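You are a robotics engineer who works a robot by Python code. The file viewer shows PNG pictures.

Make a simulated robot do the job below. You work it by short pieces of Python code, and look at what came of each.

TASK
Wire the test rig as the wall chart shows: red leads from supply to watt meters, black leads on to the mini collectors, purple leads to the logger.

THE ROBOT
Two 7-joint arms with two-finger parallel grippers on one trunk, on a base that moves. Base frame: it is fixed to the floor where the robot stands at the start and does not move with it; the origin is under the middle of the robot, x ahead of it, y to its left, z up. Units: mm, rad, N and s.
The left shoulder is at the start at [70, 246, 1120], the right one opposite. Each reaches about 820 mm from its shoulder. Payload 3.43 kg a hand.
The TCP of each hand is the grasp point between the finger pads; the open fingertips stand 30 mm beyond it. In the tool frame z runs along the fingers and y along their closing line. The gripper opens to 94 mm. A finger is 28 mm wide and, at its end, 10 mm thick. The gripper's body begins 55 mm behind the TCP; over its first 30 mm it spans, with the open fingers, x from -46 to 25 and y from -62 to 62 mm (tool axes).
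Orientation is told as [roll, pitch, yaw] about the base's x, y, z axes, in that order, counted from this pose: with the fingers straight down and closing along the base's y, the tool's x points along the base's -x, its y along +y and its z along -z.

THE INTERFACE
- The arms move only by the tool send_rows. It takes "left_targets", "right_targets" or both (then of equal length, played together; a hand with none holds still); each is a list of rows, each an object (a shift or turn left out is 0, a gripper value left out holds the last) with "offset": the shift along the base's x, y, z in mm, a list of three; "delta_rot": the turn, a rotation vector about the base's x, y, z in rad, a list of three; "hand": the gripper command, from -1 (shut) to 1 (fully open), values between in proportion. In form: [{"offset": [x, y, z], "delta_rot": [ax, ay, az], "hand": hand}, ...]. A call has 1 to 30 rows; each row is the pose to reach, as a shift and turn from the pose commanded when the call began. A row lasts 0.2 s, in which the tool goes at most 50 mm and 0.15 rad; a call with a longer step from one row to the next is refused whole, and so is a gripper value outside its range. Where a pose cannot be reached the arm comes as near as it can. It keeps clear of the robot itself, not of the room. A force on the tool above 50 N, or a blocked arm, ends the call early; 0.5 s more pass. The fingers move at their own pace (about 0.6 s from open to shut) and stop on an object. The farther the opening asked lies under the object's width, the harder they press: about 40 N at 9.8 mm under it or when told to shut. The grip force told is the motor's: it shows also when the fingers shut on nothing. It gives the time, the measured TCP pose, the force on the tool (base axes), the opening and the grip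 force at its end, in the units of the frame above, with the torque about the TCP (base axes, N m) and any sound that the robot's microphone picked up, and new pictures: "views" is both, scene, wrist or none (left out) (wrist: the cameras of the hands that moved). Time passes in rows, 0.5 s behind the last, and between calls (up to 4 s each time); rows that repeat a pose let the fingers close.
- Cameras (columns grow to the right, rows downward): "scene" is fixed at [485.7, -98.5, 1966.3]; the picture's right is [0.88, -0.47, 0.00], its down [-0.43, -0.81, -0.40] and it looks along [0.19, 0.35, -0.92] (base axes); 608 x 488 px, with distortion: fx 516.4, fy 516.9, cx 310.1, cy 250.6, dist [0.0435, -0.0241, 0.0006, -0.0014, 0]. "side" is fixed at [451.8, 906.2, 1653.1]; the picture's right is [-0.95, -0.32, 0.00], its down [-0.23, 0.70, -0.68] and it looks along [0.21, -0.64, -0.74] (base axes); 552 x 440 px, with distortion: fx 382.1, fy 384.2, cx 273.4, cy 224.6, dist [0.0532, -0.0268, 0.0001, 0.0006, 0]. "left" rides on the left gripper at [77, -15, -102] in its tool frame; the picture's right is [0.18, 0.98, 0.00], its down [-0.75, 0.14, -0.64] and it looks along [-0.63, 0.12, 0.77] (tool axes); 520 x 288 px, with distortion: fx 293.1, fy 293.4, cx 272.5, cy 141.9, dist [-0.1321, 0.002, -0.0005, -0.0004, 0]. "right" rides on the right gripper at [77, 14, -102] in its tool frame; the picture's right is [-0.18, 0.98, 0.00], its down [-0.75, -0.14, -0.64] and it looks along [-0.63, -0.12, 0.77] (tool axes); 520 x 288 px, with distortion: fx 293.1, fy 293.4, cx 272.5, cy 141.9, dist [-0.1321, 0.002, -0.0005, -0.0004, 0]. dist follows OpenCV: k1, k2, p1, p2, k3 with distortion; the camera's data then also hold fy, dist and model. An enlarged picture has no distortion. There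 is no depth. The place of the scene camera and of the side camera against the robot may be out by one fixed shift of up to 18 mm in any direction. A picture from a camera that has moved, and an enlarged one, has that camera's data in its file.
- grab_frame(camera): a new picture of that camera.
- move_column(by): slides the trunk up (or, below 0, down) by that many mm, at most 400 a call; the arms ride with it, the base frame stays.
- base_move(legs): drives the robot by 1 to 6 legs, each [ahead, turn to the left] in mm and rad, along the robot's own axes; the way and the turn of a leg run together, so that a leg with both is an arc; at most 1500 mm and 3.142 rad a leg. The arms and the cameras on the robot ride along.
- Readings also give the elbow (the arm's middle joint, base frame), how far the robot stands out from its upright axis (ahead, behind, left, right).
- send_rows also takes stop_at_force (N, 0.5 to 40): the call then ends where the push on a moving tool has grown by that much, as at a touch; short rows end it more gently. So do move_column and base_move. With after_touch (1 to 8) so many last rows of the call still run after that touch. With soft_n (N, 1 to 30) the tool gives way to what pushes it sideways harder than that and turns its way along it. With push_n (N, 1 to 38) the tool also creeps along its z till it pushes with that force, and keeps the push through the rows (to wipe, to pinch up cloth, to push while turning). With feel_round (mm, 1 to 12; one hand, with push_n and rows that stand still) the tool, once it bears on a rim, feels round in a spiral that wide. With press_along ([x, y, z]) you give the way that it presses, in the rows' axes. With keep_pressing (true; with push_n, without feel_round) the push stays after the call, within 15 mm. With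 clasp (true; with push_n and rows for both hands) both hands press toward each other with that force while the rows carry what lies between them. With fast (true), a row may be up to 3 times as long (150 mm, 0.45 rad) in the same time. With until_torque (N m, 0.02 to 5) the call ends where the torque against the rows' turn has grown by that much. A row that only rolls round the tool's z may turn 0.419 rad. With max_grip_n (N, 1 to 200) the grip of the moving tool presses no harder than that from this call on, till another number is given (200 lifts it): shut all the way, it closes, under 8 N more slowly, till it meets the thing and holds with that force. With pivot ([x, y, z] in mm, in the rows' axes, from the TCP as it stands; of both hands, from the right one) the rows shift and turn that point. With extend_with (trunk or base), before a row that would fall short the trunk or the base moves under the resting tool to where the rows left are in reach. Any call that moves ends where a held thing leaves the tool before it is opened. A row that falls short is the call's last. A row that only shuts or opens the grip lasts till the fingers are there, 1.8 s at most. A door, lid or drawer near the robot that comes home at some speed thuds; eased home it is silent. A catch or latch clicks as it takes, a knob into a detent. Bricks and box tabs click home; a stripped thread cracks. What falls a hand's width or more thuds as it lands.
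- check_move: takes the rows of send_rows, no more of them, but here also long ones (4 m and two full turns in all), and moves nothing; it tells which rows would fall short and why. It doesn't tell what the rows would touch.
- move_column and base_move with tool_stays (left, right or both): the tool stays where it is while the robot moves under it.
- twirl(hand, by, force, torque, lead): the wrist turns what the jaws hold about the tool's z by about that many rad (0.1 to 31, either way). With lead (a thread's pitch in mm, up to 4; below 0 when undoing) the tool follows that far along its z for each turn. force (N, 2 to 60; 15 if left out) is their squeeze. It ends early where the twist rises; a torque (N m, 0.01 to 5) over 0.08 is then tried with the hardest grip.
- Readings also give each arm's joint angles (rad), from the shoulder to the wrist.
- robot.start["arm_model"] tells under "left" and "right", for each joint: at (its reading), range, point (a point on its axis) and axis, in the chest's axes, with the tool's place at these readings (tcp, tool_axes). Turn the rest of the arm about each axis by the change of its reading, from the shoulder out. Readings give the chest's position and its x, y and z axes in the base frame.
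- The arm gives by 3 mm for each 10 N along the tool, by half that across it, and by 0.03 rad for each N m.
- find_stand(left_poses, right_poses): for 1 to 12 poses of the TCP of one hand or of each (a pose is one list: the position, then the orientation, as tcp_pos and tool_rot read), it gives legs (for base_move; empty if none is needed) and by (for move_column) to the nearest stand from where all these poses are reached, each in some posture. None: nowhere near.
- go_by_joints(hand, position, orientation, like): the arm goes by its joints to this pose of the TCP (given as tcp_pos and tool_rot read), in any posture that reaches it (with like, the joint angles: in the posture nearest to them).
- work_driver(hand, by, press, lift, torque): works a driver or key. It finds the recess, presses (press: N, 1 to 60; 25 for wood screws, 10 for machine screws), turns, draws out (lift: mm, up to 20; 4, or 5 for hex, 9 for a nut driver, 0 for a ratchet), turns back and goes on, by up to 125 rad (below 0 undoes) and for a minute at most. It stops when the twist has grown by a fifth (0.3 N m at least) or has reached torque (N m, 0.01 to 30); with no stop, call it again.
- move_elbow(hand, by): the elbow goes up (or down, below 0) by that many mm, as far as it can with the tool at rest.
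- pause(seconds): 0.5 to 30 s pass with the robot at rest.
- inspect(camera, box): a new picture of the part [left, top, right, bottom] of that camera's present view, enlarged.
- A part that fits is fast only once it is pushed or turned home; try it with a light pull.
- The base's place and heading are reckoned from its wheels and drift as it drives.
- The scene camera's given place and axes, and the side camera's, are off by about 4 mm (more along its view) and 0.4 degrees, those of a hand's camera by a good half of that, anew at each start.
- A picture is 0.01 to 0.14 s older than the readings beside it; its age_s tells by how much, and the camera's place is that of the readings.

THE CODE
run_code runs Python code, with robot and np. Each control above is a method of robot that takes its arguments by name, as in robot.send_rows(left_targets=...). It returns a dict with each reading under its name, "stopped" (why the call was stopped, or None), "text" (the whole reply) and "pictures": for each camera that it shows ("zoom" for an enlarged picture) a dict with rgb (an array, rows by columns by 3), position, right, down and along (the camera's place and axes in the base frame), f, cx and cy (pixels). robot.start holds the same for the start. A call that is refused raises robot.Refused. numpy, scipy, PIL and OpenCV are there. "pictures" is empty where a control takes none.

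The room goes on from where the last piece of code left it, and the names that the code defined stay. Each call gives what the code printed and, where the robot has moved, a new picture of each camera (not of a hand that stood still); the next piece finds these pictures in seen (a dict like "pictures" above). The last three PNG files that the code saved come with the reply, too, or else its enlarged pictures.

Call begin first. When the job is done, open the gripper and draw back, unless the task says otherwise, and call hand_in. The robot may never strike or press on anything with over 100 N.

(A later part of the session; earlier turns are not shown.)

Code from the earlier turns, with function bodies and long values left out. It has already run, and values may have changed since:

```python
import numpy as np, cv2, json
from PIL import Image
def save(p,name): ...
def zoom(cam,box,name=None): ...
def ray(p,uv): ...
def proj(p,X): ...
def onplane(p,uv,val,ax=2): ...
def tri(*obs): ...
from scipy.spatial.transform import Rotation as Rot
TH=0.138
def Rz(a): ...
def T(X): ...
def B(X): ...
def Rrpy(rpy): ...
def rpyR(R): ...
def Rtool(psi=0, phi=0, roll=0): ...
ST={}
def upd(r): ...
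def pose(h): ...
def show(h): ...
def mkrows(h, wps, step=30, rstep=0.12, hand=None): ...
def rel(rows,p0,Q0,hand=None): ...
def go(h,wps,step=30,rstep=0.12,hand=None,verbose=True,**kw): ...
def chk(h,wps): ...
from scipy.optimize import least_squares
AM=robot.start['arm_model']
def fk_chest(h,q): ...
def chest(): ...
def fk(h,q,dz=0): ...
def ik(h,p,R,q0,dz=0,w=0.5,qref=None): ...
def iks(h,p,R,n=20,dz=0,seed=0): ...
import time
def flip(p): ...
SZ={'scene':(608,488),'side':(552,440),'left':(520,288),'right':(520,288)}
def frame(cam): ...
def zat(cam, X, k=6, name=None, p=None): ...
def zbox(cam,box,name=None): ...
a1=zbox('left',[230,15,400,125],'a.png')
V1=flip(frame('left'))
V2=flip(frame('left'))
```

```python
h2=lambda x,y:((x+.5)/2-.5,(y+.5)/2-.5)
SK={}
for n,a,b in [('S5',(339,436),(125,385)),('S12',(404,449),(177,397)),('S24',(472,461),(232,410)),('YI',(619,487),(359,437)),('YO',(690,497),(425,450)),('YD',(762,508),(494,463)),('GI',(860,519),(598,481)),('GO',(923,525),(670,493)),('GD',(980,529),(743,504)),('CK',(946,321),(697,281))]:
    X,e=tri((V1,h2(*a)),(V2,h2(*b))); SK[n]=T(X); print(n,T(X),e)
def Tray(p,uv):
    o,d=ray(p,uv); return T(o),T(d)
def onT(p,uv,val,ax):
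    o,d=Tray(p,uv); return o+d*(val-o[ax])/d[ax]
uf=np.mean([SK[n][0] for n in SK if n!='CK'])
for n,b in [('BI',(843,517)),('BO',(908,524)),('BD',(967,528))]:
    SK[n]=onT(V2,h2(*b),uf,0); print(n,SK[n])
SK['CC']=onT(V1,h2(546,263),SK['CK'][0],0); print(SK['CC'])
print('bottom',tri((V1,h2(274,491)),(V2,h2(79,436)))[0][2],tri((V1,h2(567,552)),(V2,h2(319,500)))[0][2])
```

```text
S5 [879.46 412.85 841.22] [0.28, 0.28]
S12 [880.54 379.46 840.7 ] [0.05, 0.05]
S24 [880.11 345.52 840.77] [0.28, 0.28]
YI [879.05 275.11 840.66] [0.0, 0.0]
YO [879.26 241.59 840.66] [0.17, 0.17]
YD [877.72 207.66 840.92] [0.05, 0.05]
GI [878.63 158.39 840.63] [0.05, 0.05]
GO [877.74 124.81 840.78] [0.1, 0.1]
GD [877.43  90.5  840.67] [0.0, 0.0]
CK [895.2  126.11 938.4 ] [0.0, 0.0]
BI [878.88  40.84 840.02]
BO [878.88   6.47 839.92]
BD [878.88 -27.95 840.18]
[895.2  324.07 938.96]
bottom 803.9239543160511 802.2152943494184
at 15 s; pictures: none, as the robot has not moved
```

```python
from scipy import ndimage as ndi
def camtool(p):
    # camera pose in tool frame from a picture with tcp
    t,R=p['tcp']; return R.T@(np.array(p['position'])-t), R.T@np.array([p['right'],p['down'],p['along']]).T
def findhole(z,X,rad=3.0,search=5.0):
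    im=np.asarray(z['rgb']).astype(float); g=im.max(2)*0.5+im.mean(2)*0.5
    u,v=proj(z,X); dist=(X-z['position'])@z['along']; s=z['f']/dist
    H,W=g.shape; r=rad*s
    if not(r*1.5<u<W-r*1.5 and r*1.5<v<H-r*1.5): return None
    gs=ndi.gaussian_filter(g,r*0.45)-ndi.gaussian_filter(g,r*1.5)
    yy,xx=np.mgrid[:H,:W]; m=(xx-u)**2+(yy-v)**2<(search*s)**2
    i=np.argmin(np.where(m,gs,1e9)); cy,cx=divmod(i,W); c=np.array([cx,cy],float)
    g1=ndi.gaussian_filter(g,0.8)
    for it in range(3):
        pts=[]
        rr=np.linspace(0.3*r,1.5*r,80)
        for a in np.linspace(0,2*np.pi,48,endpoint=False):
            pr=ndi.map_coordinates(g1,[c[1]+rr*np.sin(a),c[0]+rr*np.cos(a)],order=1,mode='nearest')
            d=np.gradient(pr); j=np.argmax(d); lo,hi=max(0,j-4),min(80,j+5); w=np.clip(d[lo:hi],0,None)+1e-9
            R_=(rr[lo:hi]*w).sum()/w.sum(); pts.append(c+R_*np.array([np.cos(a),np.sin(a)]))
        pts=np.array(pts,np.float32); (ex,ey),(A,Bb),ang=cv2.fitEllipse(pts); c=np.array([ex,ey])
    ca,sa=np.cos(np.radians(ang)),np.sin(np.radians(ang)); q=(pts-c)@np.array([[ca,-sa],[sa,ca]]); res=(np.hypot(q[:,0]/A*2,q[:,1]/Bb*2)-1)*(A+Bb)/4
    return dict(uv=c,d=(A/s,Bb/s),res=float(np.std(res)/s),off=float(np.hypot(*(c-[u,v]))/s),s=s)
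OBS=[]; VIEWN=[0]
def rad_of(n): return 2.0 if n in('YD','GD','BD','LA','LB','LC') else 3.0
def obs_sockets(cam,names=None,name='a.png',keep=True,search=5):
    p=frame(cam); W,H=SZ[cam]; tiles=[]; VIEWN[0]+=1; out={}
    for n in names or SK:
        X=B(SK[n]); 
        if (X-p['position'])@p['along']<30: continue
        u,v=proj(p,X); d=X-p['position']
        if not(12<u<W-12 and 10<v<(178 if cam in('left','right') else H-10)) or (d@p['along'])/np.linalg.norm(d)<0.6: continue
        z=zat(cam,X,6,p=p); f=findhole(z,X,rad_of(n),search)
        if f is None: continue
        ok=f['res']<0.12 and abs(max(f['d'])/2/rad_of(n)-1)<0.35
        print(n,'ok' if ok else 'BAD',np.array(f['d']),round(f['res'],3),round(f['off'],2))
        im=np.array(z['rgb']); cv2.circle(im,tuple(int(round(x)) for x in f['uv']),2,(0,255,0) if ok else (255,0,0),-1)
        t=cv2.getRectSubPix(im,(130,130),tuple(float(x) for x in f['uv'])); cv2.putText(t,n,(2,14),0,0.5,(255,0,255),1); tiles.append(t)
        if ok:
            zz={k:v for k,v in z.items() if k!='rgb'}; out[n]=(zz,f['uv'])
            if keep: OBS.append(dict(cam=cam,view=VIEWN[0],n=n,p=zz,uv=f['uv']))
    if tiles and name:
        while len(tiles)%5: tiles.append(np.zeros_like(tiles[0]))
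        Image.fromarray(np.vstack([np.hstack(tiles[i:i+5]) for i in range(0,len(tiles),5)])).save(name)
    return out
t=time.time(); obs_sockets('left'); print(time.time()-t)
print(camtool(V1),camtool(V2))
```

```text
S5 ok [5.67 6.47] 0.035 0.65
S12 ok [5.82 6.48] 0.036 1.03
S24 ok [5.91 6.53] 0.027 0.85
YI ok [6.01 6.5 ] 0.03 1.04
YO ok [6.13 6.55] 0.027 0.7
YD ok [4.21 4.58] 0.054 0.56
GI ok [6.24 6.74] 0.041 0.77
GO ok [6.22 6.82] 0.03 0.52
GD ok [4.25 4.82] 0.061 0.81
CK BAD [3.57 8.34] 0.561 5.13
BI ok [6.27 7.11] 0.034 0.55
BO ok [6.18 7.35] 0.043 0.47
BD ok [4.23 5.11] 0.07 0.24
CC BAD [4.99 8.12] 0.898 4.82
7.441279411315918
(array([  76.83,  -14.4 , -102.32]), array([[-0.18,  0.75, -0.63],
       [-0.98, -0.14,  0.12],
       [ 0.  ,  0.64,  0.77]])) (array([  77.15,  -13.66, -102.31]), array([[-0.18,  0.75, -0.63],
       [-0.98, -0.14,  0.12],
       [-0.  ,  0.64,  0.77]]))
at 15 s; pictures: a.png
```

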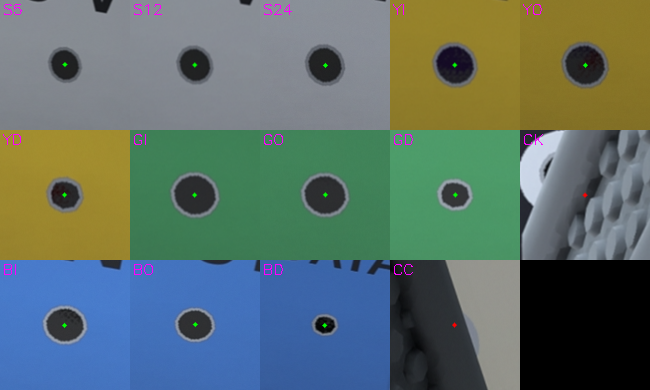

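```python
CT={'left':[],'right':[]}
def logct(h):
    p=frame(h); p['tcp']=pose(h); CT[h].append((camtool(p),{k:v for k,v in p.items() if k!='rgb'},np.array(ST[h+'_joint angles']),chest())); print('camtool',CT[h][-1][0][0])
logct('left')
for (pp,ps,ph,ro) in [([790,150,900],0,35,0),([790,300,900],-25,30,0),([780,400,905],-5,35,20),([760,250,990],10,25,0)]:
    go('left',[(B(pp),Rtool(ps,ph,ro))]); upd(robot.pause(seconds=0.5)); logct('left')
    obs_sockets('left')
```

```text
camtool [  77.15  -13.66 -102.31]
["left joints allow a turn about the tool's z of: [2.618, -5.934]"]
left uvz [789.19 149.66 901.2 ] rpy [ -0.06 -35.18  -0.11] F [-0.26 -1.17 -0.2 ] M [-0.01 -0.03  0.04] w 94.2 gf 0.1 q [ 1.97  0.46  0.65  1.97  0.56  0.94 -1.46] stop None
camtool [  77.17  -14.85 -101.61]
S12 ok [5.04 6.84] 0.037 0.78
S24 ok [5.17 6.75] 0.036 0.58
YI ok [5.45 6.62] 0.029 0.94
YO BAD [6.71 7.14] 0.963 5.86
YD ok [3.94 4.54] 0.057 0.56
GI ok [5.89 6.6 ] 0.029 1.02
GO ok [5.9  6.67] 0.034 0.68
GD ok [4.05 4.77] 0.048 1.07
BI ok [5.88 7.12] 0.033 1.1
BO ok [5.85 7.35] 0.044 1.06
BD ok [3.94 5.21] 0.07 1.19
["left joints allow a turn about the tool's z of: [3.665, -5.934]"]
left uvz [789.64 299.72 899.6 ] rpy [ -0.17 -30.02 -24.98] F [ 0.1  -0.01  0.8 ] M [ 0.    0.01 -0.03] w 94.2 gf 0.1 q [ 2.26  0.62  0.13  1.92  0.93  0.1  -1.93] stop None
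camtool [  76.76  -14.55 -101.7 ]
S5 ok [5.62 7.57] 0.039 2.39
S12 ok [5.69 7.24] 0.035 2.24
S24 BAD [5.27 8.41] 0.731 5.13
YI ok [5.52 6.52] 0.031 1.33
YO ok [5.33 6.49] 0.031 1.61
YD ok [3.56 4.42] 0.053 1.05
GI BAD [ 2.32 11.44] 0.806 4.05
GO BAD [6.91 7.35] 0.958 3.76
GD ok [3.05 4.54] 0.063 0.68
BI ok [4.15 6.76] 0.047 1.76
BO ok [3.93 6.79] 0.065 1.89
BD ok [2.66 4.79] 0.088 1.9
["left joints allow a turn about the tool's z of: [3.316, -5.585]"]
left uvz [779.83 399.93 905.1 ] rpy [ 24.06 -32.49 -18.62] F [ 0.1  -0.01 -0.2 ] M [0.02 0.01 0.03] w 94.2 gf 0.0 q [ 2.28  0.9   0.16  2.02  0.36  0.8  -1.88] stop None
camtool [  77.16  -14.54 -101.33]
S5 ok [5.96 6.54] 0.031 1.14
S12 ok [6.05 6.68] 0.035 1.22
S24 BAD [4.97 7.69] 0.722 3.24
YI ok [5.98 7.05] 0.029 1.34
YO ok [5.91 7.22] 0.04 1.27
YD ok [3.99 5.16] 0.059 1.29
["left joints allow a turn about the tool's z of: [1.222, -5.411]"]
left uvz [760.16 249.6  988.2 ] rpy [  0.29 -25.1   10.2 ] F [-0.64  0.49  0.1 ] M [-0.02  0.02  0.  ] w 94.2 gf 0.0 q [ 2.39  0.74  0.49  2.14  1.09  0.96 -1.89] stop None
camtool [  76.08  -13.84 -102.26]
S5 BAD [3.91 6.07] 0.196 1.7
S12 ok [4.45 6.48] 0.05 2.08
S24 ok [4.55 6.53] 0.048 2.03
YI ok [4.73 6.59] 0.033 2.2
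YO ok [4.82 6.74] 0.038 2.07
YD ok [3.32 4.75] 0.061 1.88
GI ok [4.86 7.24] 0.042 2.44
GO ok [4.81 7.56] 0.033 2.17
CK ok [5.68 7.72] 0.038 0.9
CC ok [5.38 6.46] 0.031 0.51
at 23 s; pictures: scene, left, side, a.png
```

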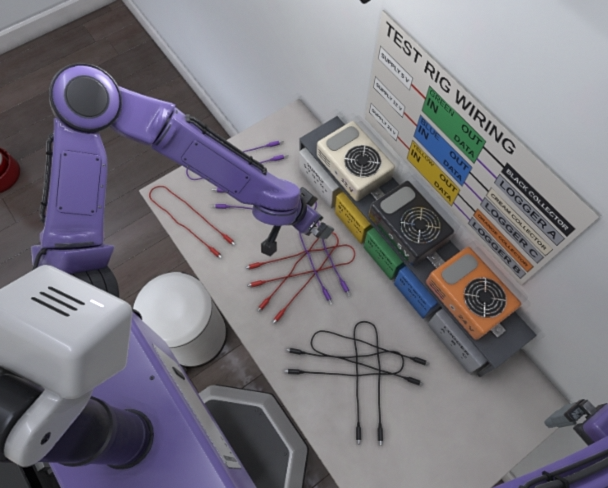

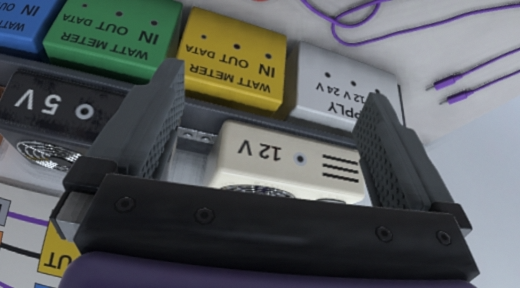

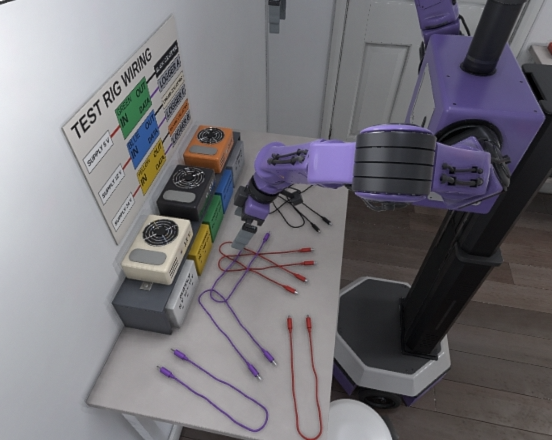

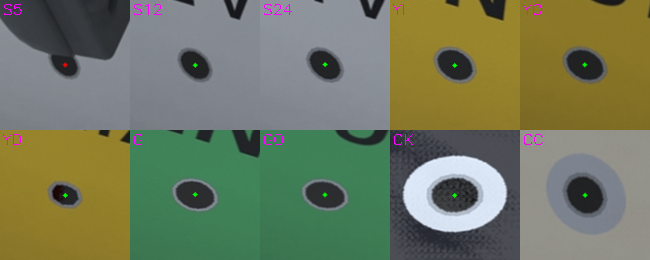

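```python
CAL={'left':np.zeros(6),'right':np.zeros(6),'scene':np.zeros(6),'side':np.zeros(6)}
def corr(p,c):
    M=np.array([p['right'],p['down'],p['along']]).T
    U,_,Vt=np.linalg.svd(M); M=U@Vt
    q=dict(p); q['position']=np.array(p['position'])+M@c[:3]; M2=M@Rot.from_rotvec(c[3:]/1000).as_matrix()
    q['right'],q['down'],q['along']=M2.T; return q
def bundle(cams=('left',),verbose=True):
    obs=[o for o in OBS if o['cam'] in cams]
    from collections import Counter
    cnt=Counter(o['n'] for o in obs); names=[n for n in cnt if cnt[n]>=2]; obs=[o for o in obs if o['n'] in names]
    x0=np.r_[np.concatenate([CAL[c] for c in cams]),np.concatenate([SK[n] for n in names])]; k=6*len(cams)
    def f(x,full=False):
        res=[]
        for o in obs:
            p=corr(o['p'],x[6*cams.index(o['cam']):][:6]); i=names.index(o['n']); X=B(x[k+3*i:k+3*i+3])
            res.append((proj(p,X)-o['uv'])/p['f']*((X-p['position'])@p['along']))
        if full: return np.array(res)
        pri=[x[6*j:6*j+6]/(np.array([2,2,2,4,4,4]) if c in('left','right') else np.array([15,15,15,10,10,10]))*0.3 for j,c in enumerate(cams)]
        return np.r_[np.ravel(res),np.ravel(pri)]
    s=least_squares(f,x0,loss='soft_l1',f_scale=0.5); x=s.x; res=f(x,True)
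    for j,c in enumerate(cams): CAL[c]=x[6*j:6*j+6]; print(c,CAL[c])
    for i,n in enumerate(names):
        SK[n]=x[k+3*i:k+3*i+3]
        if verbose: print(n,SK[n],cnt[n])
    for v in sorted(set(o['view'] for o in obs)):
        rr=np.array([r for r,o in zip(res,obs) if o['view']==v]); print('view',v,len(rr),rr.mean(0),rr.std(0))
bundle()
```

```text
left [ 3.07  4.6  -4.32  1.87  1.96 -1.86]
S5 [877.33 410.06 837.32] 3
S12 [876.48 375.75 837.73] 5
S24 [875.95 341.6  837.85] 3
YI [875.04 271.47 838.08] 5
YO [874.73 237.44 838.1 ] 4
YD [874.13 203.51 838.27] 5
GI [874.03 154.66 838.2 ] 3
GO [873.85 120.65 838.18] 3
GD [871.66  87.06 839.08] 3
BI [870.76  38.69 839.41] 3
BO [870.21   5.12 839.56] 3
BD [869.64 -28.38 839.65] 3
view 1 12 [-0.13 -0.23] [0.09 0.06]
view 2 10 [0.09 0.13] [0.05 0.09]
view 3 9 [-0.14  0.17] [0.19 0.11]
view 4 5 [ 0.1  -0.07] [0.07 0.09]
view 5 7 [0.18 0.04] [0.04 0.07]
at 23 s; pictures: none, as the robot has not moved
```

```python
go('left',[(B([720,400,1020]),Rtool(0,25))])
chk('right',[(B([760,-200,1050]),Rtool(0,20)),(B([750,-110,930]),Rtool(0,45))])
go('right',[(B([760,-200,1050]),Rtool(0,20)),(B([750,-110,930]),Rtool(0,45))]); upd(robot.pause(seconds=0.5)); logct('right')
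V3=flip(frame('right')); Image.fromarray(V3['rgb']).resize((1040,576),Image.LANCZOS).save('b.png')
```

```text
["left joints allow a turn about the tool's z of: [0.349, -6.283]"]
left uvz [ 722.01  400.89 1021.2 ] rpy [ -0.69 -24.92   0.11] F [0.76 0.4  1.1 ] M [-0.01 -0.01  0.01] w 94.2 gf 0.1 q [ 2.96  0.66 -0.28  2.18  1.87  0.4  -2.73] stop None
every row is in reach
["right joints allow a turn about the tool's z of: [5.934, -0.175]"]
right uvz [ 750.89 -111.56  929.3 ] rpy [  0.46 -44.98  -0.29] F [-0.89  0.12 -0.9 ] M [0.04 0.   0.02] w 93.9 gf 0.0 q [ 2.37 -0.22  0.31  2.18  0.3   0.77 -0.39] stop None
camtool [  77.73   15.55 -102.43]
at 30 s; pictures: scene, right, left, side, b.png
```

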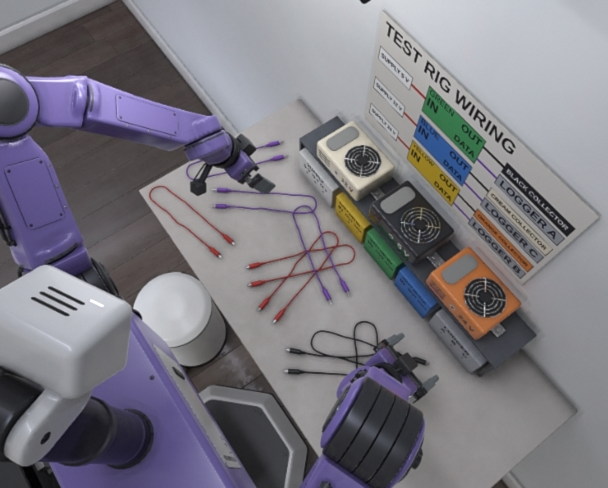

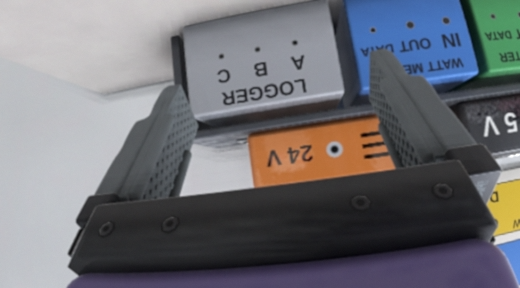

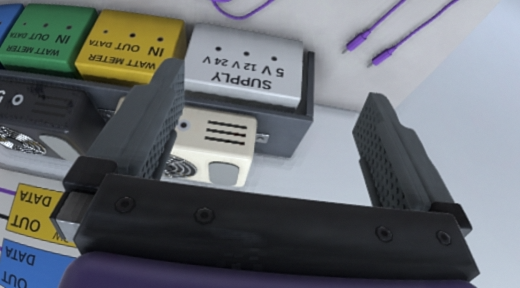

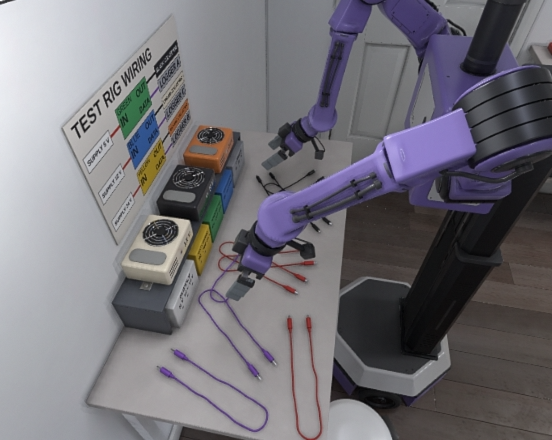

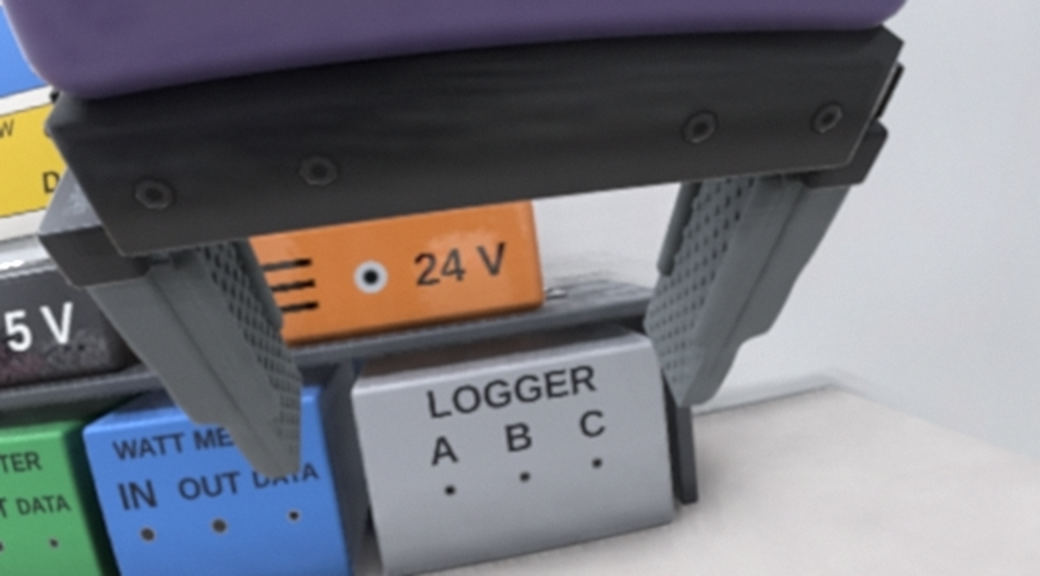

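```python
for n,b in [('LA',(449,489)),('LB',(525,476)),('LC',(597,462))]:
    SK[n]=onT(V3,h2(*b),872,0); print(n,SK[n])
SK['CO']=onT(V3,h2(370,276),889,0); print(SK['CO'])
obs_sockets('right',search=7)
for (pp,ps,ph,ro) in [([790,-90,895],35,30,0),([790,-120,905],-15,35,0),([780,-170,905],20,35,-22),([770,-60,990],15,28,0),([770,-110,975],-20,35,10)]:
    go('right',[(B(pp),Rtool(ps,ph,ro))]); upd(robot.pause(seconds=0.5)); logct('right')
    obs_sockets('right',search=7)
bundle(('left','right'))
```

```text
LA [872.   -94.26 837.75]
LB [ 872.   -128.72  837.33]
LC [ 872.   -162.5   837.33]
[889.   -73.83 935.18]
GD ok [4.12 4.92] 0.05 4.27
BI ok [6.09 6.95] 0.034 3.74
BO ok [6.12 6.84] 0.039 3.47
BD ok [4.13 4.69] 0.064 3.24
LA ok [4.12 4.57] 0.05 0.06
LB ok [4.17 4.53] 0.058 0.77
LC ok [4.17 4.51] 0.057 0.61
CO ok [6.31 6.56] 0.035 0.35
["right joints allow a turn about the tool's z of: [6.283, -2.443]"]
right uvz [788.15 -91.19 895.1 ] rpy [ -0.11 -30.14  35.07] F [-0.27 -0.47  0.3 ] M [-0.04  0.04 -0.01] w 93.9 gf 0.0 q [ 2.19  0.04  0.28  1.87 -0.1   0.13 -0.51] stop None
camtool [  75.84   14.33 -101.37]
S12 BAD [2.91 7.22] 0.142 3.26
S24 ok [3.   7.04] 0.116 2.95
YI ok [3.18 6.56] 0.094 2.53
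YO BAD [7.45 7.62] 0.734 8.28
YD BAD [3.78 5.39] 0.579 7.23
GI BAD [ 3.86 10.27] 0.794 6.47
GO BAD [2.29 7.81] 0.409 6.2
GD BAD [3.39 4.93] 0.354 2.78
BI ok [4.31 6.42] 0.034 0.25
BO ok [4.6  6.41] 0.029 0.16
BD ok [3.39 4.4 ] 0.054 0.36
LA ok [3.77 4.71] 0.058 2.55
LB BAD [4.2  4.99] 0.642 7.24
LC ok [3.88 5.38] 0.062 2.62
["right joints allow a turn about the tool's z of: [5.934, -0.873]"]
right uvz [ 789.56 -118.14  906.8 ] rpy [ -0.23 -34.84 -14.73] F [ 0.91 -0.73 -0.7 ] M [ 0.03  0.04 -0.02] w 93.9 gf 0.1 q [ 2.2  -0.05  0.39  1.91  0.95  0.7  -0.95] stop None
camtool [  78.13   15.32 -100.22]
BO BAD [5.67 8.18] 0.041 4.04
BD ok [3.86 5.33] 0.056 3.85
LA ok [3.8 4.7] 0.055 0.41
LB ok [3.78 4.61] 0.053 1.08
LC ok [3.69 4.49] 0.051 0.96
["right joints allow a turn about the tool's z of: [6.283, -0.524]"]
right uvz [ 780.92 -169.44  904.3 ] rpy [-26.07 -32.2   34.61] F [ 0.64  0.21 -0.1 ] M [ 0.02 -0.02 -0.03] w 93.9 gf 0.0 q [ 2.26 -0.09  0.2   2.06  0.39  0.66 -1.08] stop None
camtool [  77.28   15.71 -100.72]
BI BAD [4.68 8.46] 0.744 6.18
BO BAD [5.93 7.4 ] 0.904 7.97
BD BAD [2.93 6.01] 0.489 5.22
LA ok [3.95 4.5 ] 0.049 1.13
LB ok [3.99 4.51] 0.062 0.43
LC ok [4.09 4.57] 0.059 0.42
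["right joints allow a turn about the tool's z of: [6.283, -1.222]"]
right uvz [768.85 -62.26 988.7 ] rpy [ -0.34 -28.19  15.18] F [ 0.35 -0.35 -0.5 ] M [ 0.01  0.01 -0.03] w 93.9 gf 0.0 q [ 2.43  0.1   0.51  2.    1.42  0.45 -1.77] stop None
camtool [  76.38   15.96 -100.23]
YO ok [4.1  6.85] 0.078 5.0
YD ok [2.9  4.54] 0.079 4.58
GI ok [4.3  6.66] 0.048 4.76
GO ok [4.43 6.57] 0.035 4.92
GD ok [3.09 4.53] 0.055 3.33
CK BAD [ 3.11 10.28] 0.675 6.72
BI ok [4.69 6.46] 0.037 3.06
BO ok [4.78 6.4 ] 0.03 2.99
BD ok [3.34 4.47] 0.043 3.01
LA ok [3.4  4.56] 0.052 0.38
LB ok [3.39 4.72] 0.049 0.54
LC ok [3.35 4.8 ] 0.05 0.46
CO ok [5.8  6.53] 0.029 1.29
["right joints allow a turn about the tool's z of: [5.76, -1.396]"]
right uvz [ 771.56 -108.17  975.7 ] rpy [ 12.43 -34.15 -27.04] F [ 0.3  -0.75  0.2 ] M [ 0.01 -0.   -0.01] w 93.9 gf 0.1 q [ 2.38  0.15  0.5   2.09  0.93  0.76 -0.89] stop None
camtool [  77.74   15.91 -101.1 ]
LB ok [3.41 4.68] 0.056 2.79
LC ok [3.29 4.56] 0.051 2.65
CO ok [5.96 6.66] 0.091 2.94
left [ 2.21  3.83 -2.9   3.3   0.1  -1.41]
right [ 1.11 -0.62  1.78  2.83  1.44  0.25]
S5 [877.24 410.66 838.88] 3
S12 [876.9  376.78 839.  ] 5
S24 [877.72 343.79 838.13] 4
YI [876.48 272.99 838.73] 6
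YO [875.55 239.14 839.13] 5
YD [875.19 205.22 839.15] 6
GI [874.78 156.52 839.18] 4
GO [874.39 122.71 839.31] 4
GD [873.47  88.68 839.65] 5
BI [873.05  40.07 839.74] 6
BO [872.65   6.38 839.85] 6
BD [872.16 -27.21 839.87] 7
LA [874.72 -96.11 838.25] 5
LB [ 874.65 -129.78  838.17] 5
LC [ 874.74 -163.95  838.14] 6
CO [893.84 -74.85 936.2 ] 3
view 1 12 [-0.11 -0.14] [0.17 0.1 ]
view 2 10 [-0.01 -0.02] [0.17 0.18]
view 3 9 [-0.45  0.19] [0.23 0.1 ]
view 4 5 [0.31 0.18] [0.12 0.08]
view 5 7 [ 0.58 -0.07] [0.11 0.11]
view 6 8 [-0.   -0.07] [0.17 0.17]
view 7 7 [-1.13 -0.01] [0.58 0.19]
view 8 4 [-0.3  -0.28] [0.18 0.09]
view 9 3 [ 0.39 -0.  ] [0.11 0.05]
view 10 12 [0.18 0.17] [0.18 0.36]
view 11 3 [0.58 0.12] [0.17 0.06]
at 43 s; pictures: scene, right, side, a.png
```

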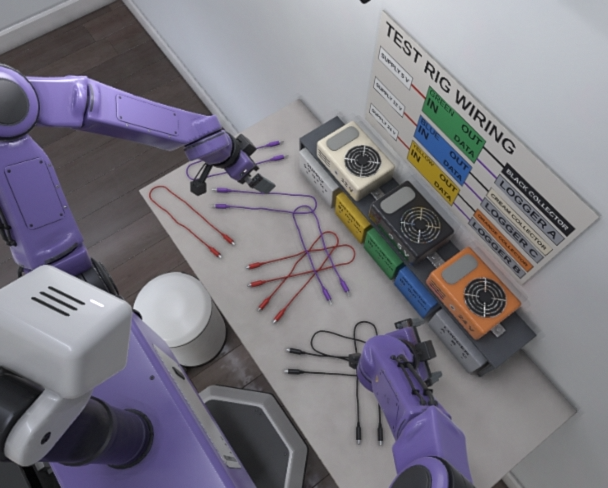

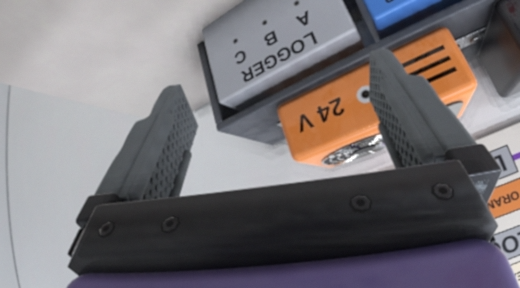

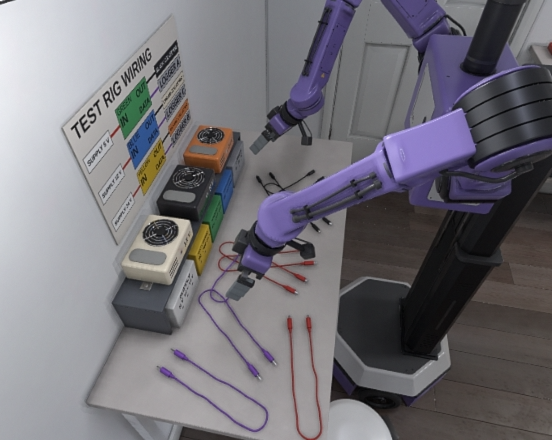

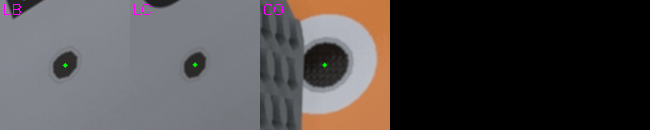

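```python
go('right',[(B([720,-200,1040]),Rtool(0,25)),(B([680,-380,1060]),Rtool(0,15))])
go('left',[(B([680,620,1080]),Rtool(0,15))])
ZT=802.0
def ortho(cam='scene',u0=490,u1=920,v0=-260,v1=660,z=None,s=1.4,k=3,name='a.png',grid=50,marks=()):
    z=ZT+4 if z is None else z
    Hh,Ww=int((u1-u0)*s),int((v1-v0)*s)
    vv,uu=np.meshgrid(v1-(np.arange(Ww)+.5)/s,u1-(np.arange(Hh)+.5)/s)
    X=np.stack([uu,vv,np.full_like(uu,z)],-1)@Rz(TH).T
    p=frame(cam); W,H=SZ[cam]; pc=corr(p,CAL[cam]); uv=proj(pc,X)
    out=cv2.remap(np.asarray(p['rgb']),uv[...,0].astype(np.float32),uv[...,1].astype(np.float32),cv2.INTER_CUBIC)
    if k>1:
        w,h=W/k,H/k; inside=(uv[...,0]>=0)&(uv[...,0]<W)&(uv[...,1]>=0)&(uv[...,1]<H); done=~inside
        xa,xb=uv[inside][:,0].min(),uv[inside][:,0].max(); ya,yb=uv[inside][:,1].min(),uv[inside][:,1].max()
        nx=max(1,int(np.ceil((xb-xa)/(w*0.9)))); ny=max(1,int(np.ceil((yb-ya)/(h*0.9))))
        for i in range(nx):
            for j in range(ny):
                cx=xa+(xb-xa)*(i+.5)/nx; cy=ya+(yb-ya)*(j+.5)/ny
                l=int(np.clip(cx-w/2,0,W-w)); t=int(np.clip(cy-h/2,0,H-h))
                if (~done&(uv[...,0]>l)&(uv[...,0]<l+w)&(uv[...,1]>t)&(uv[...,1]<t+h)).sum()<200: continue
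                zz=corr(zoom(cam,[l,t,min(W,l+int(w)),min(H,t+int(h))]),CAL[cam]); q=proj(zz,X); hh,ww=zz['rgb'].shape[:2]
                m=~done&(q[...,0]>1)&(q[...,0]<ww-2)&(q[...,1]>1)&(q[...,1]<hh-2)
                im=cv2.remap(np.asarray(zz['rgb']),q[...,0].astype(np.float32),q[...,1].astype(np.float32),cv2.INTER_CUBIC)
                out[m]=im[m]; done|=m
    raw=out.copy(); ov=out.copy()
    if grid:
        for u in range(int(np.ceil(u0/grid))*grid,int(u1),grid):
            y=int(round((u1-u)*s-.5)); cv2.line(ov,(0,y),(Ww,y),(255,255,0),1); cv2.putText(out,str(u),(2,y-2),0,0.4,(255,255,0),1); cv2.putText(ov,str(u),(2,y-2),0,0.4,(255,255,0),1)
        for v in range(int(np.ceil(v0/grid))*grid,int(v1),grid):
            x=int(round((v1-v)*s-.5)); cv2.line(ov,(x,0),(x,Hh),(255,255,0),1); cv2.putText(out,str(v),(x+2,Hh-4),0,0.4,(255,255,0),1); cv2.putText(ov,str(v),(x+2,Hh-4),0,0.4,(255,255,0),1)
        out=cv2.addWeighted(out,0.75,ov,0.25,0)
    for m in marks: cv2.drawMarker(out,(int(round((v1-m[1])*s-.5)),int(round((u1-m[0])*s-.5))),(0,255,255),cv2.MARKER_CROSS,9,1)
    if name: Image.fromarray(out).save(name)
    return dict(raw=raw,img=out,u1=u1,v1=v1,s=s,z=z,cam=pc)
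def opx(o,x,y): return np.array([o['u1']-(y+.5)/o['s'],o['v1']-(x+.5)/o['s'],o['z']])
O=ortho()
```

```text
["right joints allow a turn about the tool's z of: [1.745, -2.618]"]
right uvz [ 679.08 -381.44 1059.6 ] rpy [ -0.17 -15.36   0.17] F [-0.11 -0.09 -0.1 ] M [0.01 0.02 0.  ] w 93.9 gf 0.1 q [ 2.81 -0.1  -0.53  2.21  0.9  -0.64 -0.9 ] stop None
['left hand out of reach, approached as far as the arm can: row 1 (row 1: joint 1, 7 at its end (1 is at the shoulder); short by 7.0 mm and 0.0 rad)', "left joints allow a turn about the tool's z of: [0.0, -6.283]"]
left uvz [ 717.19  422.15 1027.8 ] rpy [ -0.34 -24.29  -0.17] F [0.97 0.47 0.9 ] M [0.   0.01 0.05] w 94.2 gf 0.1 q [ 2.96  0.59 -0.35  2.16  2.16  0.36 -3.01] stop None
at 47 s; pictures: scene, right, left, side, a.png
```

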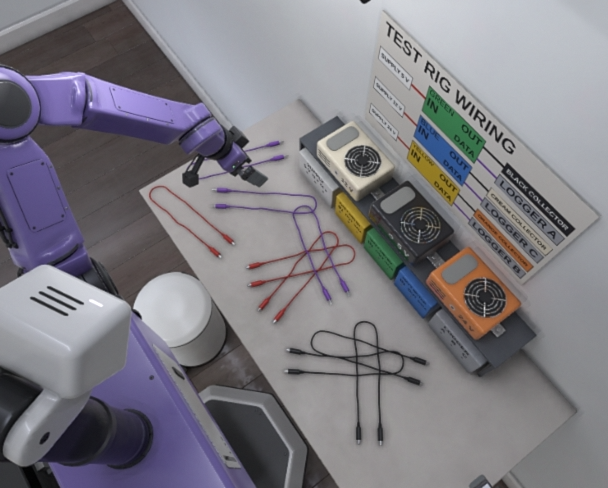

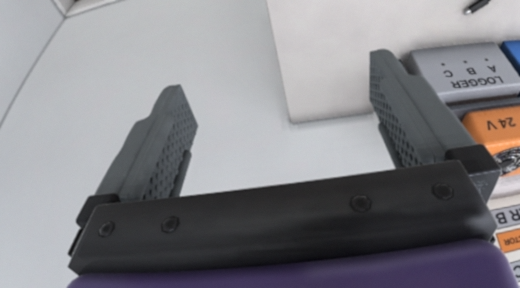

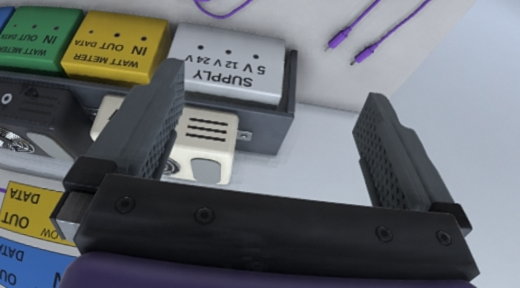

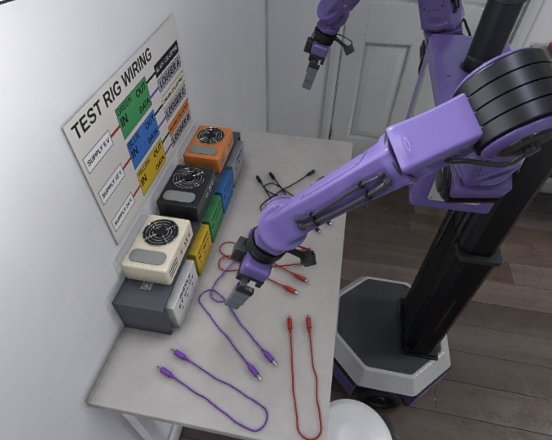

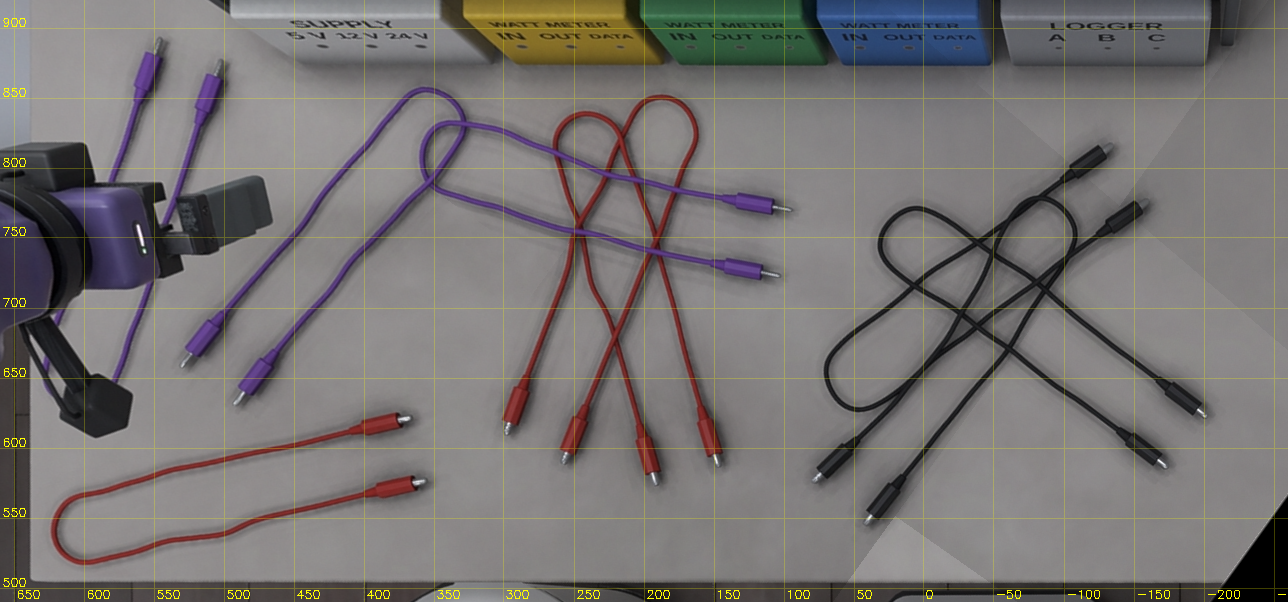

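```python
def fkm(h,Q,dz=0):
    # vectorised fk for N x 7
    m=AM[h]; N=len(Q); R=np.tile(np.eye(3),(N,1,1)); t=np.zeros((N,3)); A=[];P=[]
    for i in range(7):
        a=np.array(m['axis'][i]); a=a/np.linalg.norm(a); p=np.array(m['point'][i])
        A.append(R@a); P.append(R@p+t)
        Ri=Rot.from_rotvec(a[None]*(Q[:,i]-m['at'][i])[:,None]).as_matrix()
        t=t+np.einsum('nij,nj->ni',R,p-Ri@p); R=R@Ri
    c,C=chest(); c=c+[0,0,dz]
    return (R@np.array(m['tcp'])+t)@C.T+c, C@R@np.array(m['tool_axes']).T, np.stack(A,1)@C.T, np.stack(P,1)@C.T+c
def ikm(h,p,R,Q=None,n=150,dz=0,it=60,mg=0.03):
    rg=np.array(AM[h]['range']); 
    if Q is None: Q=np.random.RandomState(0).uniform(rg[:,0],rg[:,1],(n,7))
    Q=Q.copy()
    for k in range(it):
        pp,RR,A,P=fkm(h,Q,dz)
        e=np.c_[p-pp,200*Rot.from_matrix(R@RR.transpose(0,2,1)).as_rotvec()]
        if np.abs(e).max()<0.05: break
        J=np.concatenate([np.cross(A,pp[:,None]-P),200*A],2).transpose(0,2,1)
        dq=np.einsum('nji,nj->ni',J,np.linalg.solve(J@J.transpose(0,2,1)+100*np.eye(6),e[...,None])[...,0])
        dq*=np.minimum(1,0.5/(np.abs(dq).max(1,keepdims=True)+1e-9)); Q=np.clip(Q+dq,rg[:,0]+mg,rg[:,1]-mg)
    return Q,np.linalg.norm(e,axis=1)<1.0,P
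def margin(h,Q):
    rg=np.array(AM[h]['range']); return np.minimum(Q-rg[:,0],rg[:,1]-Q).min(-1)
for dz in (-90,0):
    print('dz',dz)
    for n in ['S5','YI','YD','GO','GD','BI','BO','BD','LA','LC','CC','CK','CO']:
        s=n+' '
        for h in('left','right'):
            Q,ok,P=ikm(h,B(SK[n]+[-40,0,27]),Rtool(0,20),dz=dz)
            if ok.any():
                Q=Q[ok]; sc=np.minimum(margin(h,Q),np.abs(Q[:,5])); i=np.argmax(sc); s+=f'| {h} {sc[i]:.2f} {Q[i]} '
            else: s+=f'| {h} none '
        print(s)
```

```text
dz -90
S5 | left 0.89 [ 1.87  1.16  0.99  1.62 -1.34 -1.1   0.79] | right none 
YI | left 0.77 [ 2.03  0.81  0.76  1.74 -1.36 -0.98  1.18] | right none 
YD | left 0.78 [ 2.05  0.61  0.74  1.73 -1.33 -0.94  1.34] | right none 
GO | left 0.86 [ 1.84  0.5   1.02  1.66 -1.39 -1.17  1.54] | right 0.28 [ 1.4  -0.12  1.58  1.03  0.6   1.64 -2.44] 
GD | left 0.90 [ 1.46  0.51  1.51  1.61 -1.54 -1.56  1.63] | right 0.41 [ 1.39  0.01  1.59  1.18  0.57  1.66 -2.43] 
BI | left 0.77 [ 1.47  0.36  1.49  1.51 -1.52 -1.57  1.69] | right 0.58 [ 1.39  0.18  1.59  1.35 -1.57 -1.67  1.72] 
BO | left 0.66 [ 1.42  0.26  1.55  1.43 -1.55 -1.63  1.72] | right 0.69 [ 1.43  0.29  1.54  1.45 -1.54 -1.62  1.7 ] 
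BD | left 0.55 [ 1.37  0.15  1.61  1.33  0.54  1.69 -2.43] | right 0.79 [ 1.35  0.39  1.63  1.53 -1.59 -1.68  1.68] 
LA | left 0.30 [ 1.4  -0.1   1.58  1.05  0.59  1.64 -2.43] | right 0.87 [ 1.3   0.58  1.69  1.64 -1.6  -1.66  1.57] 
LC | left none | right 0.80 [ 1.79  0.7   1.08  1.72 -1.45 -1.2   1.43] 
CC | left 0.85 [ 2.06  0.98  1.    1.66 -1.16 -1.32  1.02] | right none 
CK | left 0.92 [ 1.84  0.56  1.29  1.59 -1.22 -1.49  1.49] | right 0.22 [ 1.62 -0.18  1.58  0.91  0.77  1.73 -2.57] 
CO | left 0.35 [ 1.62 -0.05  1.57  1.07  0.76  1.74 -2.54] | right 0.90 [ 1.63  0.5   1.55  1.55 -1.31 -1.69  1.58] 
dz 0
S5 | left 0.97 [ 1.47  1.11  1.23  1.51 -1.52 -0.97  0.77] | right none 
YI | left 0.88 [ 1.65  0.83  0.99  1.63 -1.62 -0.96  1.23] | right none 
YD | left 0.89 [ 1.67  0.66  0.97  1.62 -1.62 -0.99  1.41] | right none 
GO | left 0.95 [ 1.37  0.55  1.37  1.55 -1.72 -1.31  1.54] | right 0.21 [ 1.22 -0.19  1.56  0.87 -1.77 -1.47  1.59] 
GD | left 0.86 [ 1.28  0.46  1.48  1.5  -1.75 -1.4   1.58] | right 0.36 [ 1.22 -0.04  1.56  1.04  0.5   1.49 -2.38] 
BI | left 0.72 [ 1.14  0.32  1.66  1.4  -1.83 -1.55  1.6 ] | right 0.53 [ 1.2   0.13  1.59  1.23  0.46  1.52 -2.39] 
BO | left 0.62 [ 1.25  0.22  1.52  1.31  0.53  1.48 -2.35] | right 0.64 [ 1.13  0.24  1.69  1.33 -1.84 -1.57  1.61] 
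BD | left 0.51 [ 1.2   0.11  1.58  1.21  0.47  1.52 -2.38] | right 0.75 [ 1.17  0.35  1.63  1.42 -1.81 -1.52  1.6 ] 
LA | left 0.24 [ 1.22 -0.16  1.55  0.89  0.53  1.47 -2.39] | right 0.93 [ 1.35  0.53  1.38  1.53 -1.72 -1.31  1.54] 
LC | left none | right 0.91 [ 1.67  0.6   0.96  1.6  -1.61 -0.98  1.44] 
CC | left 0.87 [ 2.04  0.88  0.75  1.64 -1.27 -0.99  0.98] | right none 
CK | left 0.94 [ 1.63  0.56  1.31  1.57 -1.45 -1.38  1.5 ] | right 0.21 [ 1.41 -0.19  1.6   0.88  0.62  1.61 -2.51] 
CO | left 0.34 [ 1.41 -0.06  1.58  1.04  0.62  1.63 -2.48] | right 0.89 [ 1.52  0.49  1.45  1.53 -1.49 -1.49  1.55]
at 47 s; pictures: none, as the robot has not moved
```

```python
zat('scene',B([815,345,805]),6,'a.png'); zat('scene',B([770,225,805]),5,'b.png'); zat('scene',B([720,-30,805]),4.5,'c.png')
```

```text
at 47 s; pictures: a.png, b.png, c.png
```

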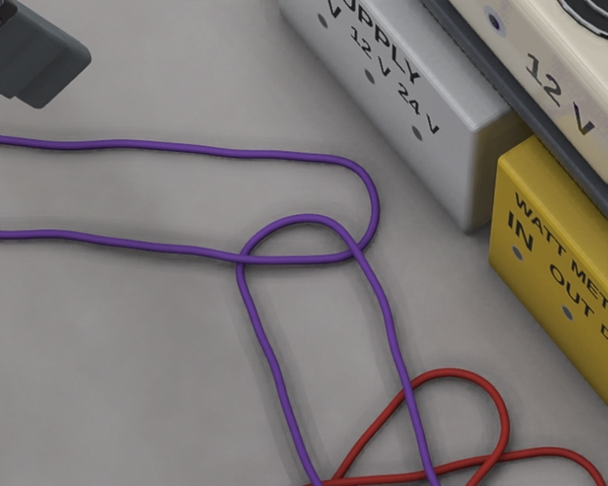

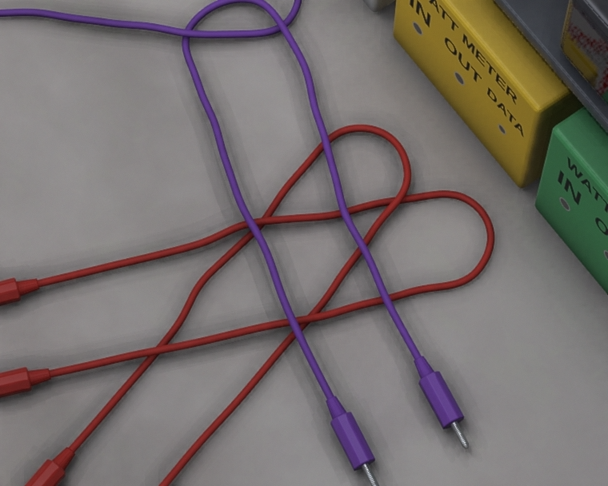

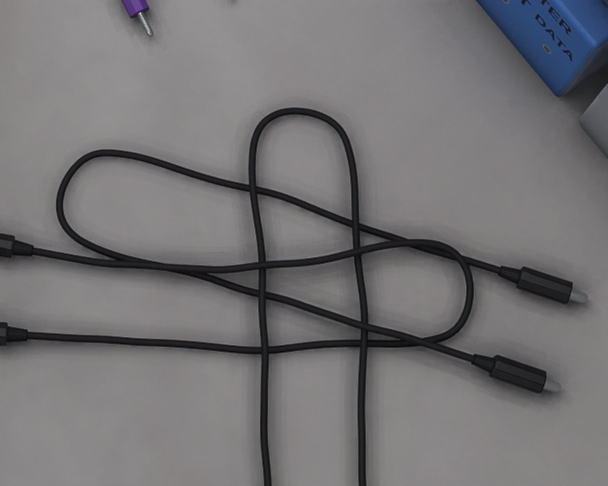

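```python
def track(h,Q,poses,dz=0):
    # follow poses from each start posture; returns min score and final postures
    sc=np.full(len(Q),9.); okall=np.ones(len(Q),bool)
    for p,R in poses:
        Q,ok,P=ikm(h,p,R,Q,dz=dz,it=15,mg=0.0); okall&=ok
        el=P[:,3]@Rz(TH)
        sc=np.minimum(sc,np.minimum(np.minimum(margin(h,Q),np.abs(Q[:,5])*0.8),(el[:,2]-1020)/100))
    return np.where(okall,sc,-1),Q
def dense(wps,step=40,rstep=0.2):
    out=[wps[0]]
    for (pp,QQ),(p,Q) in zip(wps[:-1],wps[1:]):
        rv=Rot.from_matrix(Q@QQ.T).as_rotvec(); n=max(1,int(np.ceil(max(np.linalg.norm(p-pp)/step,np.linalg.norm(rv)/rstep))))
        out+=[(pp+(p-pp)*i/n,Rot.from_rotvec(rv*i/n).as_matrix()@QQ) for i in range(1,n+1)]
    return out
def plan(h,wps,n=200,top=3):
    Q,ok,P=ikm(h,*wps[0],n=n); Q=Q[ok]
    if not len(Q): print('unreachable'); return None
    sc,Qe=track(h,Q,dense(wps)); o=np.argsort(-sc)
    for i in o[:top]: print(round(sc[i],2),Q[i],'->',Qe[i])
    return Q[o[0]]
def gbj(h,p,R,like=None):
    kw={} if like is None else dict(like=[float(x) for x in like])
    r=upd(robot.go_by_joints(hand=h,position=[float(x) for x in p],orientation=[float(x) for x in rpyR(R)],**kw)); show(h); return r
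q=plan('left',[(B([700,380,1060]),Rtool(0,20)),(B([800,340,880]),Rtool(0,20)),(B([780,220,880]),Rtool(0,20)),(B([620,380,835]),Rtool(-80,20))])
```

```text
0.28 [ 2.6   1.65  0.66  2.23 -1.24 -1.7   1.14] -> [ 2.38  1.72  0.23  2.   -1.27 -1.13 -0.83]
0.28 [ 2.59  1.65  0.66  2.23 -1.24 -1.7   1.14] -> [ 2.38  1.72  0.23  2.   -1.27 -1.13 -0.83]
0.28 [ 2.49  1.64  0.76  2.23 -1.24 -1.69  1.14] -> [ 2.23  1.66  0.34  2.   -1.24 -1.06 -0.85]
at 47 s; pictures: none, as the robot has not moved
```

```python
print(ST['chest position'])
Q,ok,P=ikm('left',B([720,400,1060]),Rtool(0,15),n=300); 
for qq,pp in sorted(zip(map(tuple,Q[ok]),map(tuple,P[ok][:,3])))[::6]:
    if qq[5]<0: print(np.array(qq),T(pp),round(margin('left',np.array(qq)),2))
```

```text
[254.5, 47.6, 1210.0]
[-1.12  1.61 -1.93  2.07 -1.13 -1.7   1.07] [ 369.8   546.36 1217.26] 0.03
[-1.12  1.61 -1.93  2.07 -1.13 -1.7   1.07] [ 369.8   546.36 1217.26] 0.03
[-0.53  1.63 -2.54  2.07 -1.12 -1.66  1.05] [ 368.95  546.05 1227.26] 0.03
[-0.53  1.63 -2.54  2.07 -1.12 -1.66  1.05] [ 368.95  546.05 1227.26] 0.03
[ 0.73  1.51  2.54  2.07 -1.14 -1.78  1.09] [ 371.62  546.03 1200.25] 0.03
[ 0.73  1.51  2.54  2.07 -1.14 -1.78  1.09] [ 371.62  546.03 1200.25] 0.03
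[ 1.7   1.54  1.54  2.07 -1.13 -1.72  1.07] [ 370.11  546.38 1214.04] 0.44
[ 2.53 -0.37 -0.69  2.07  1.39 -0.97 -0.96] [ 505.94  170.13 1423.95] 0.03
[ 2.55 -0.35 -0.67  2.07  1.35 -0.94 -0.96] [ 503.36  174.84 1427.91] 0.05
[ 2.71 -0.12 -0.51  2.07  0.94 -0.71 -0.8 ] [ 474.68  236.01 1461.19] 0.26
[ 2.8   0.08 -0.4   2.07  0.49 -0.59 -0.52] [ 450.56  291.42 1472.51] 0.16
[ 2.87  0.25 -0.32  2.07  0.05 -0.57 -0.18] [ 430.73  339.66 1470.37] 0.09
[ 2.92  0.4  -0.27  2.07 -0.27 -0.61  0.1 ] [ 415.88  377.67 1460.89] 0.05
at 47 s; pictures: none, as the robot has not moved
```

```python
gbj('left',B([730,340,1060]),Rtool(0,15),like=[1.7,1.3,1.3,2.05,-1.2,-1.6,1.1])
go('left',[(B([790,345,880]),Rtool(0,25))]); print(T(ST['left_elbow']),ST['chest position'])
zat('left',B([795,350,805]),5,'a.png'); zat('left',B([830,330,805]),6,'b.png')
```

```text
left uvz [ 730.89  340.49 1060.5 ] rpy [  0.06 -15.07   0.11] F [-0.16  0.32  0.2 ] M [-0.03 -0.04  0.01] w 94.2 gf 0.0 q [ 1.92  1.39  1.3   2.11 -1.15 -1.69  1.25] stop None
["left joints allow a turn about the tool's z of: [4.189, -1.745]"]
left uvz [789.17 344.31 879.8 ] rpy [  0.06 -24.87  -0.17] F [ 0.17 -0.93  1.  ] M [ 0.01 -0.01  0.01] w 94.2 gf 0.1 q [ 1.53  1.21  1.17  1.88 -1.83 -1.    1.18] stop None
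[ 459.24  518.86 1190.  ] [255.1, 48.5, 1207.6]
at 55 s; pictures: scene, left, side, a.png, b.png
```

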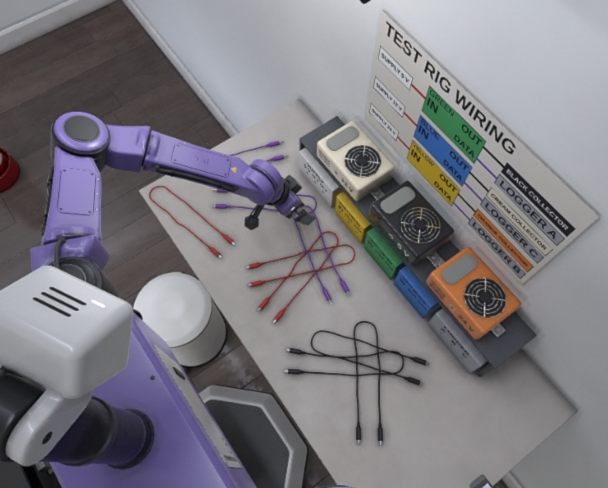

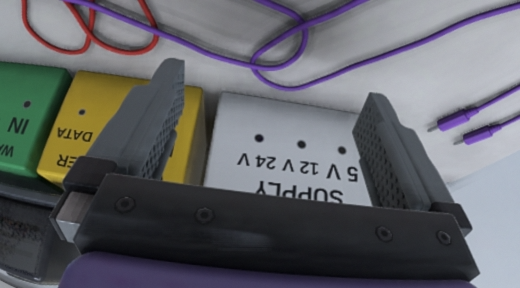

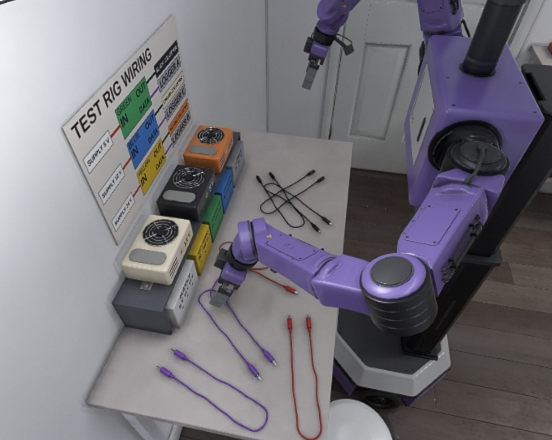

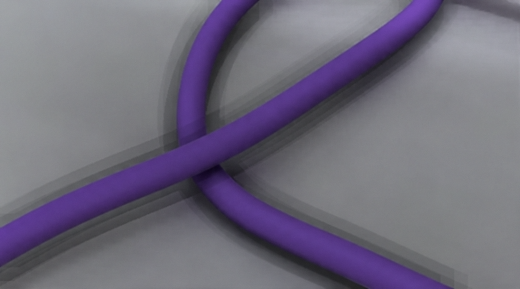

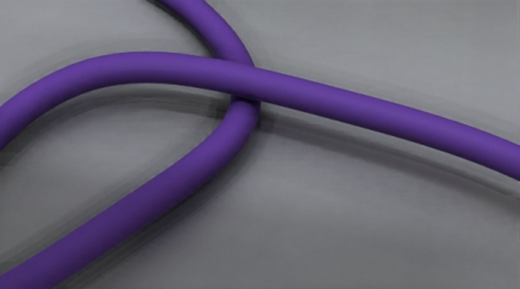

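```python
wp=[(B([740,250,930]),Rtool(-50,20)),(B([775,135,880]),Rtool(-99,20))]
chk('left',wp+[(B([775,135,836]),Rtool(-99,20)),(B([760,200,1000]),Rtool(-99,20)),(B([730,300,1200]),Rtool(-60,30)),(B([730,300,1400]),Rtool(-30,45))])
go('left',wp)
z=zat('left',B([773,118,808]),4,'a.png'); z=zat('left',B([728,128,808]),4,'b.png')
```

```text
every row is in reach
["left joints allow a turn about the tool's z of: [2.443, -5.061]"]
left uvz [774.63 134.22 879.8 ] rpy [ -0.29 -20.05 -99.12] F [0.75 0.3  0.2 ] M [-0.02 -0.01 -0.01] w 94.2 gf 0.0 q [ 1.43  0.72  1.33  1.57 -1.05 -1.21 -0.64] stop None
at 59 s; pictures: scene, left, side, a.png, b.png
```

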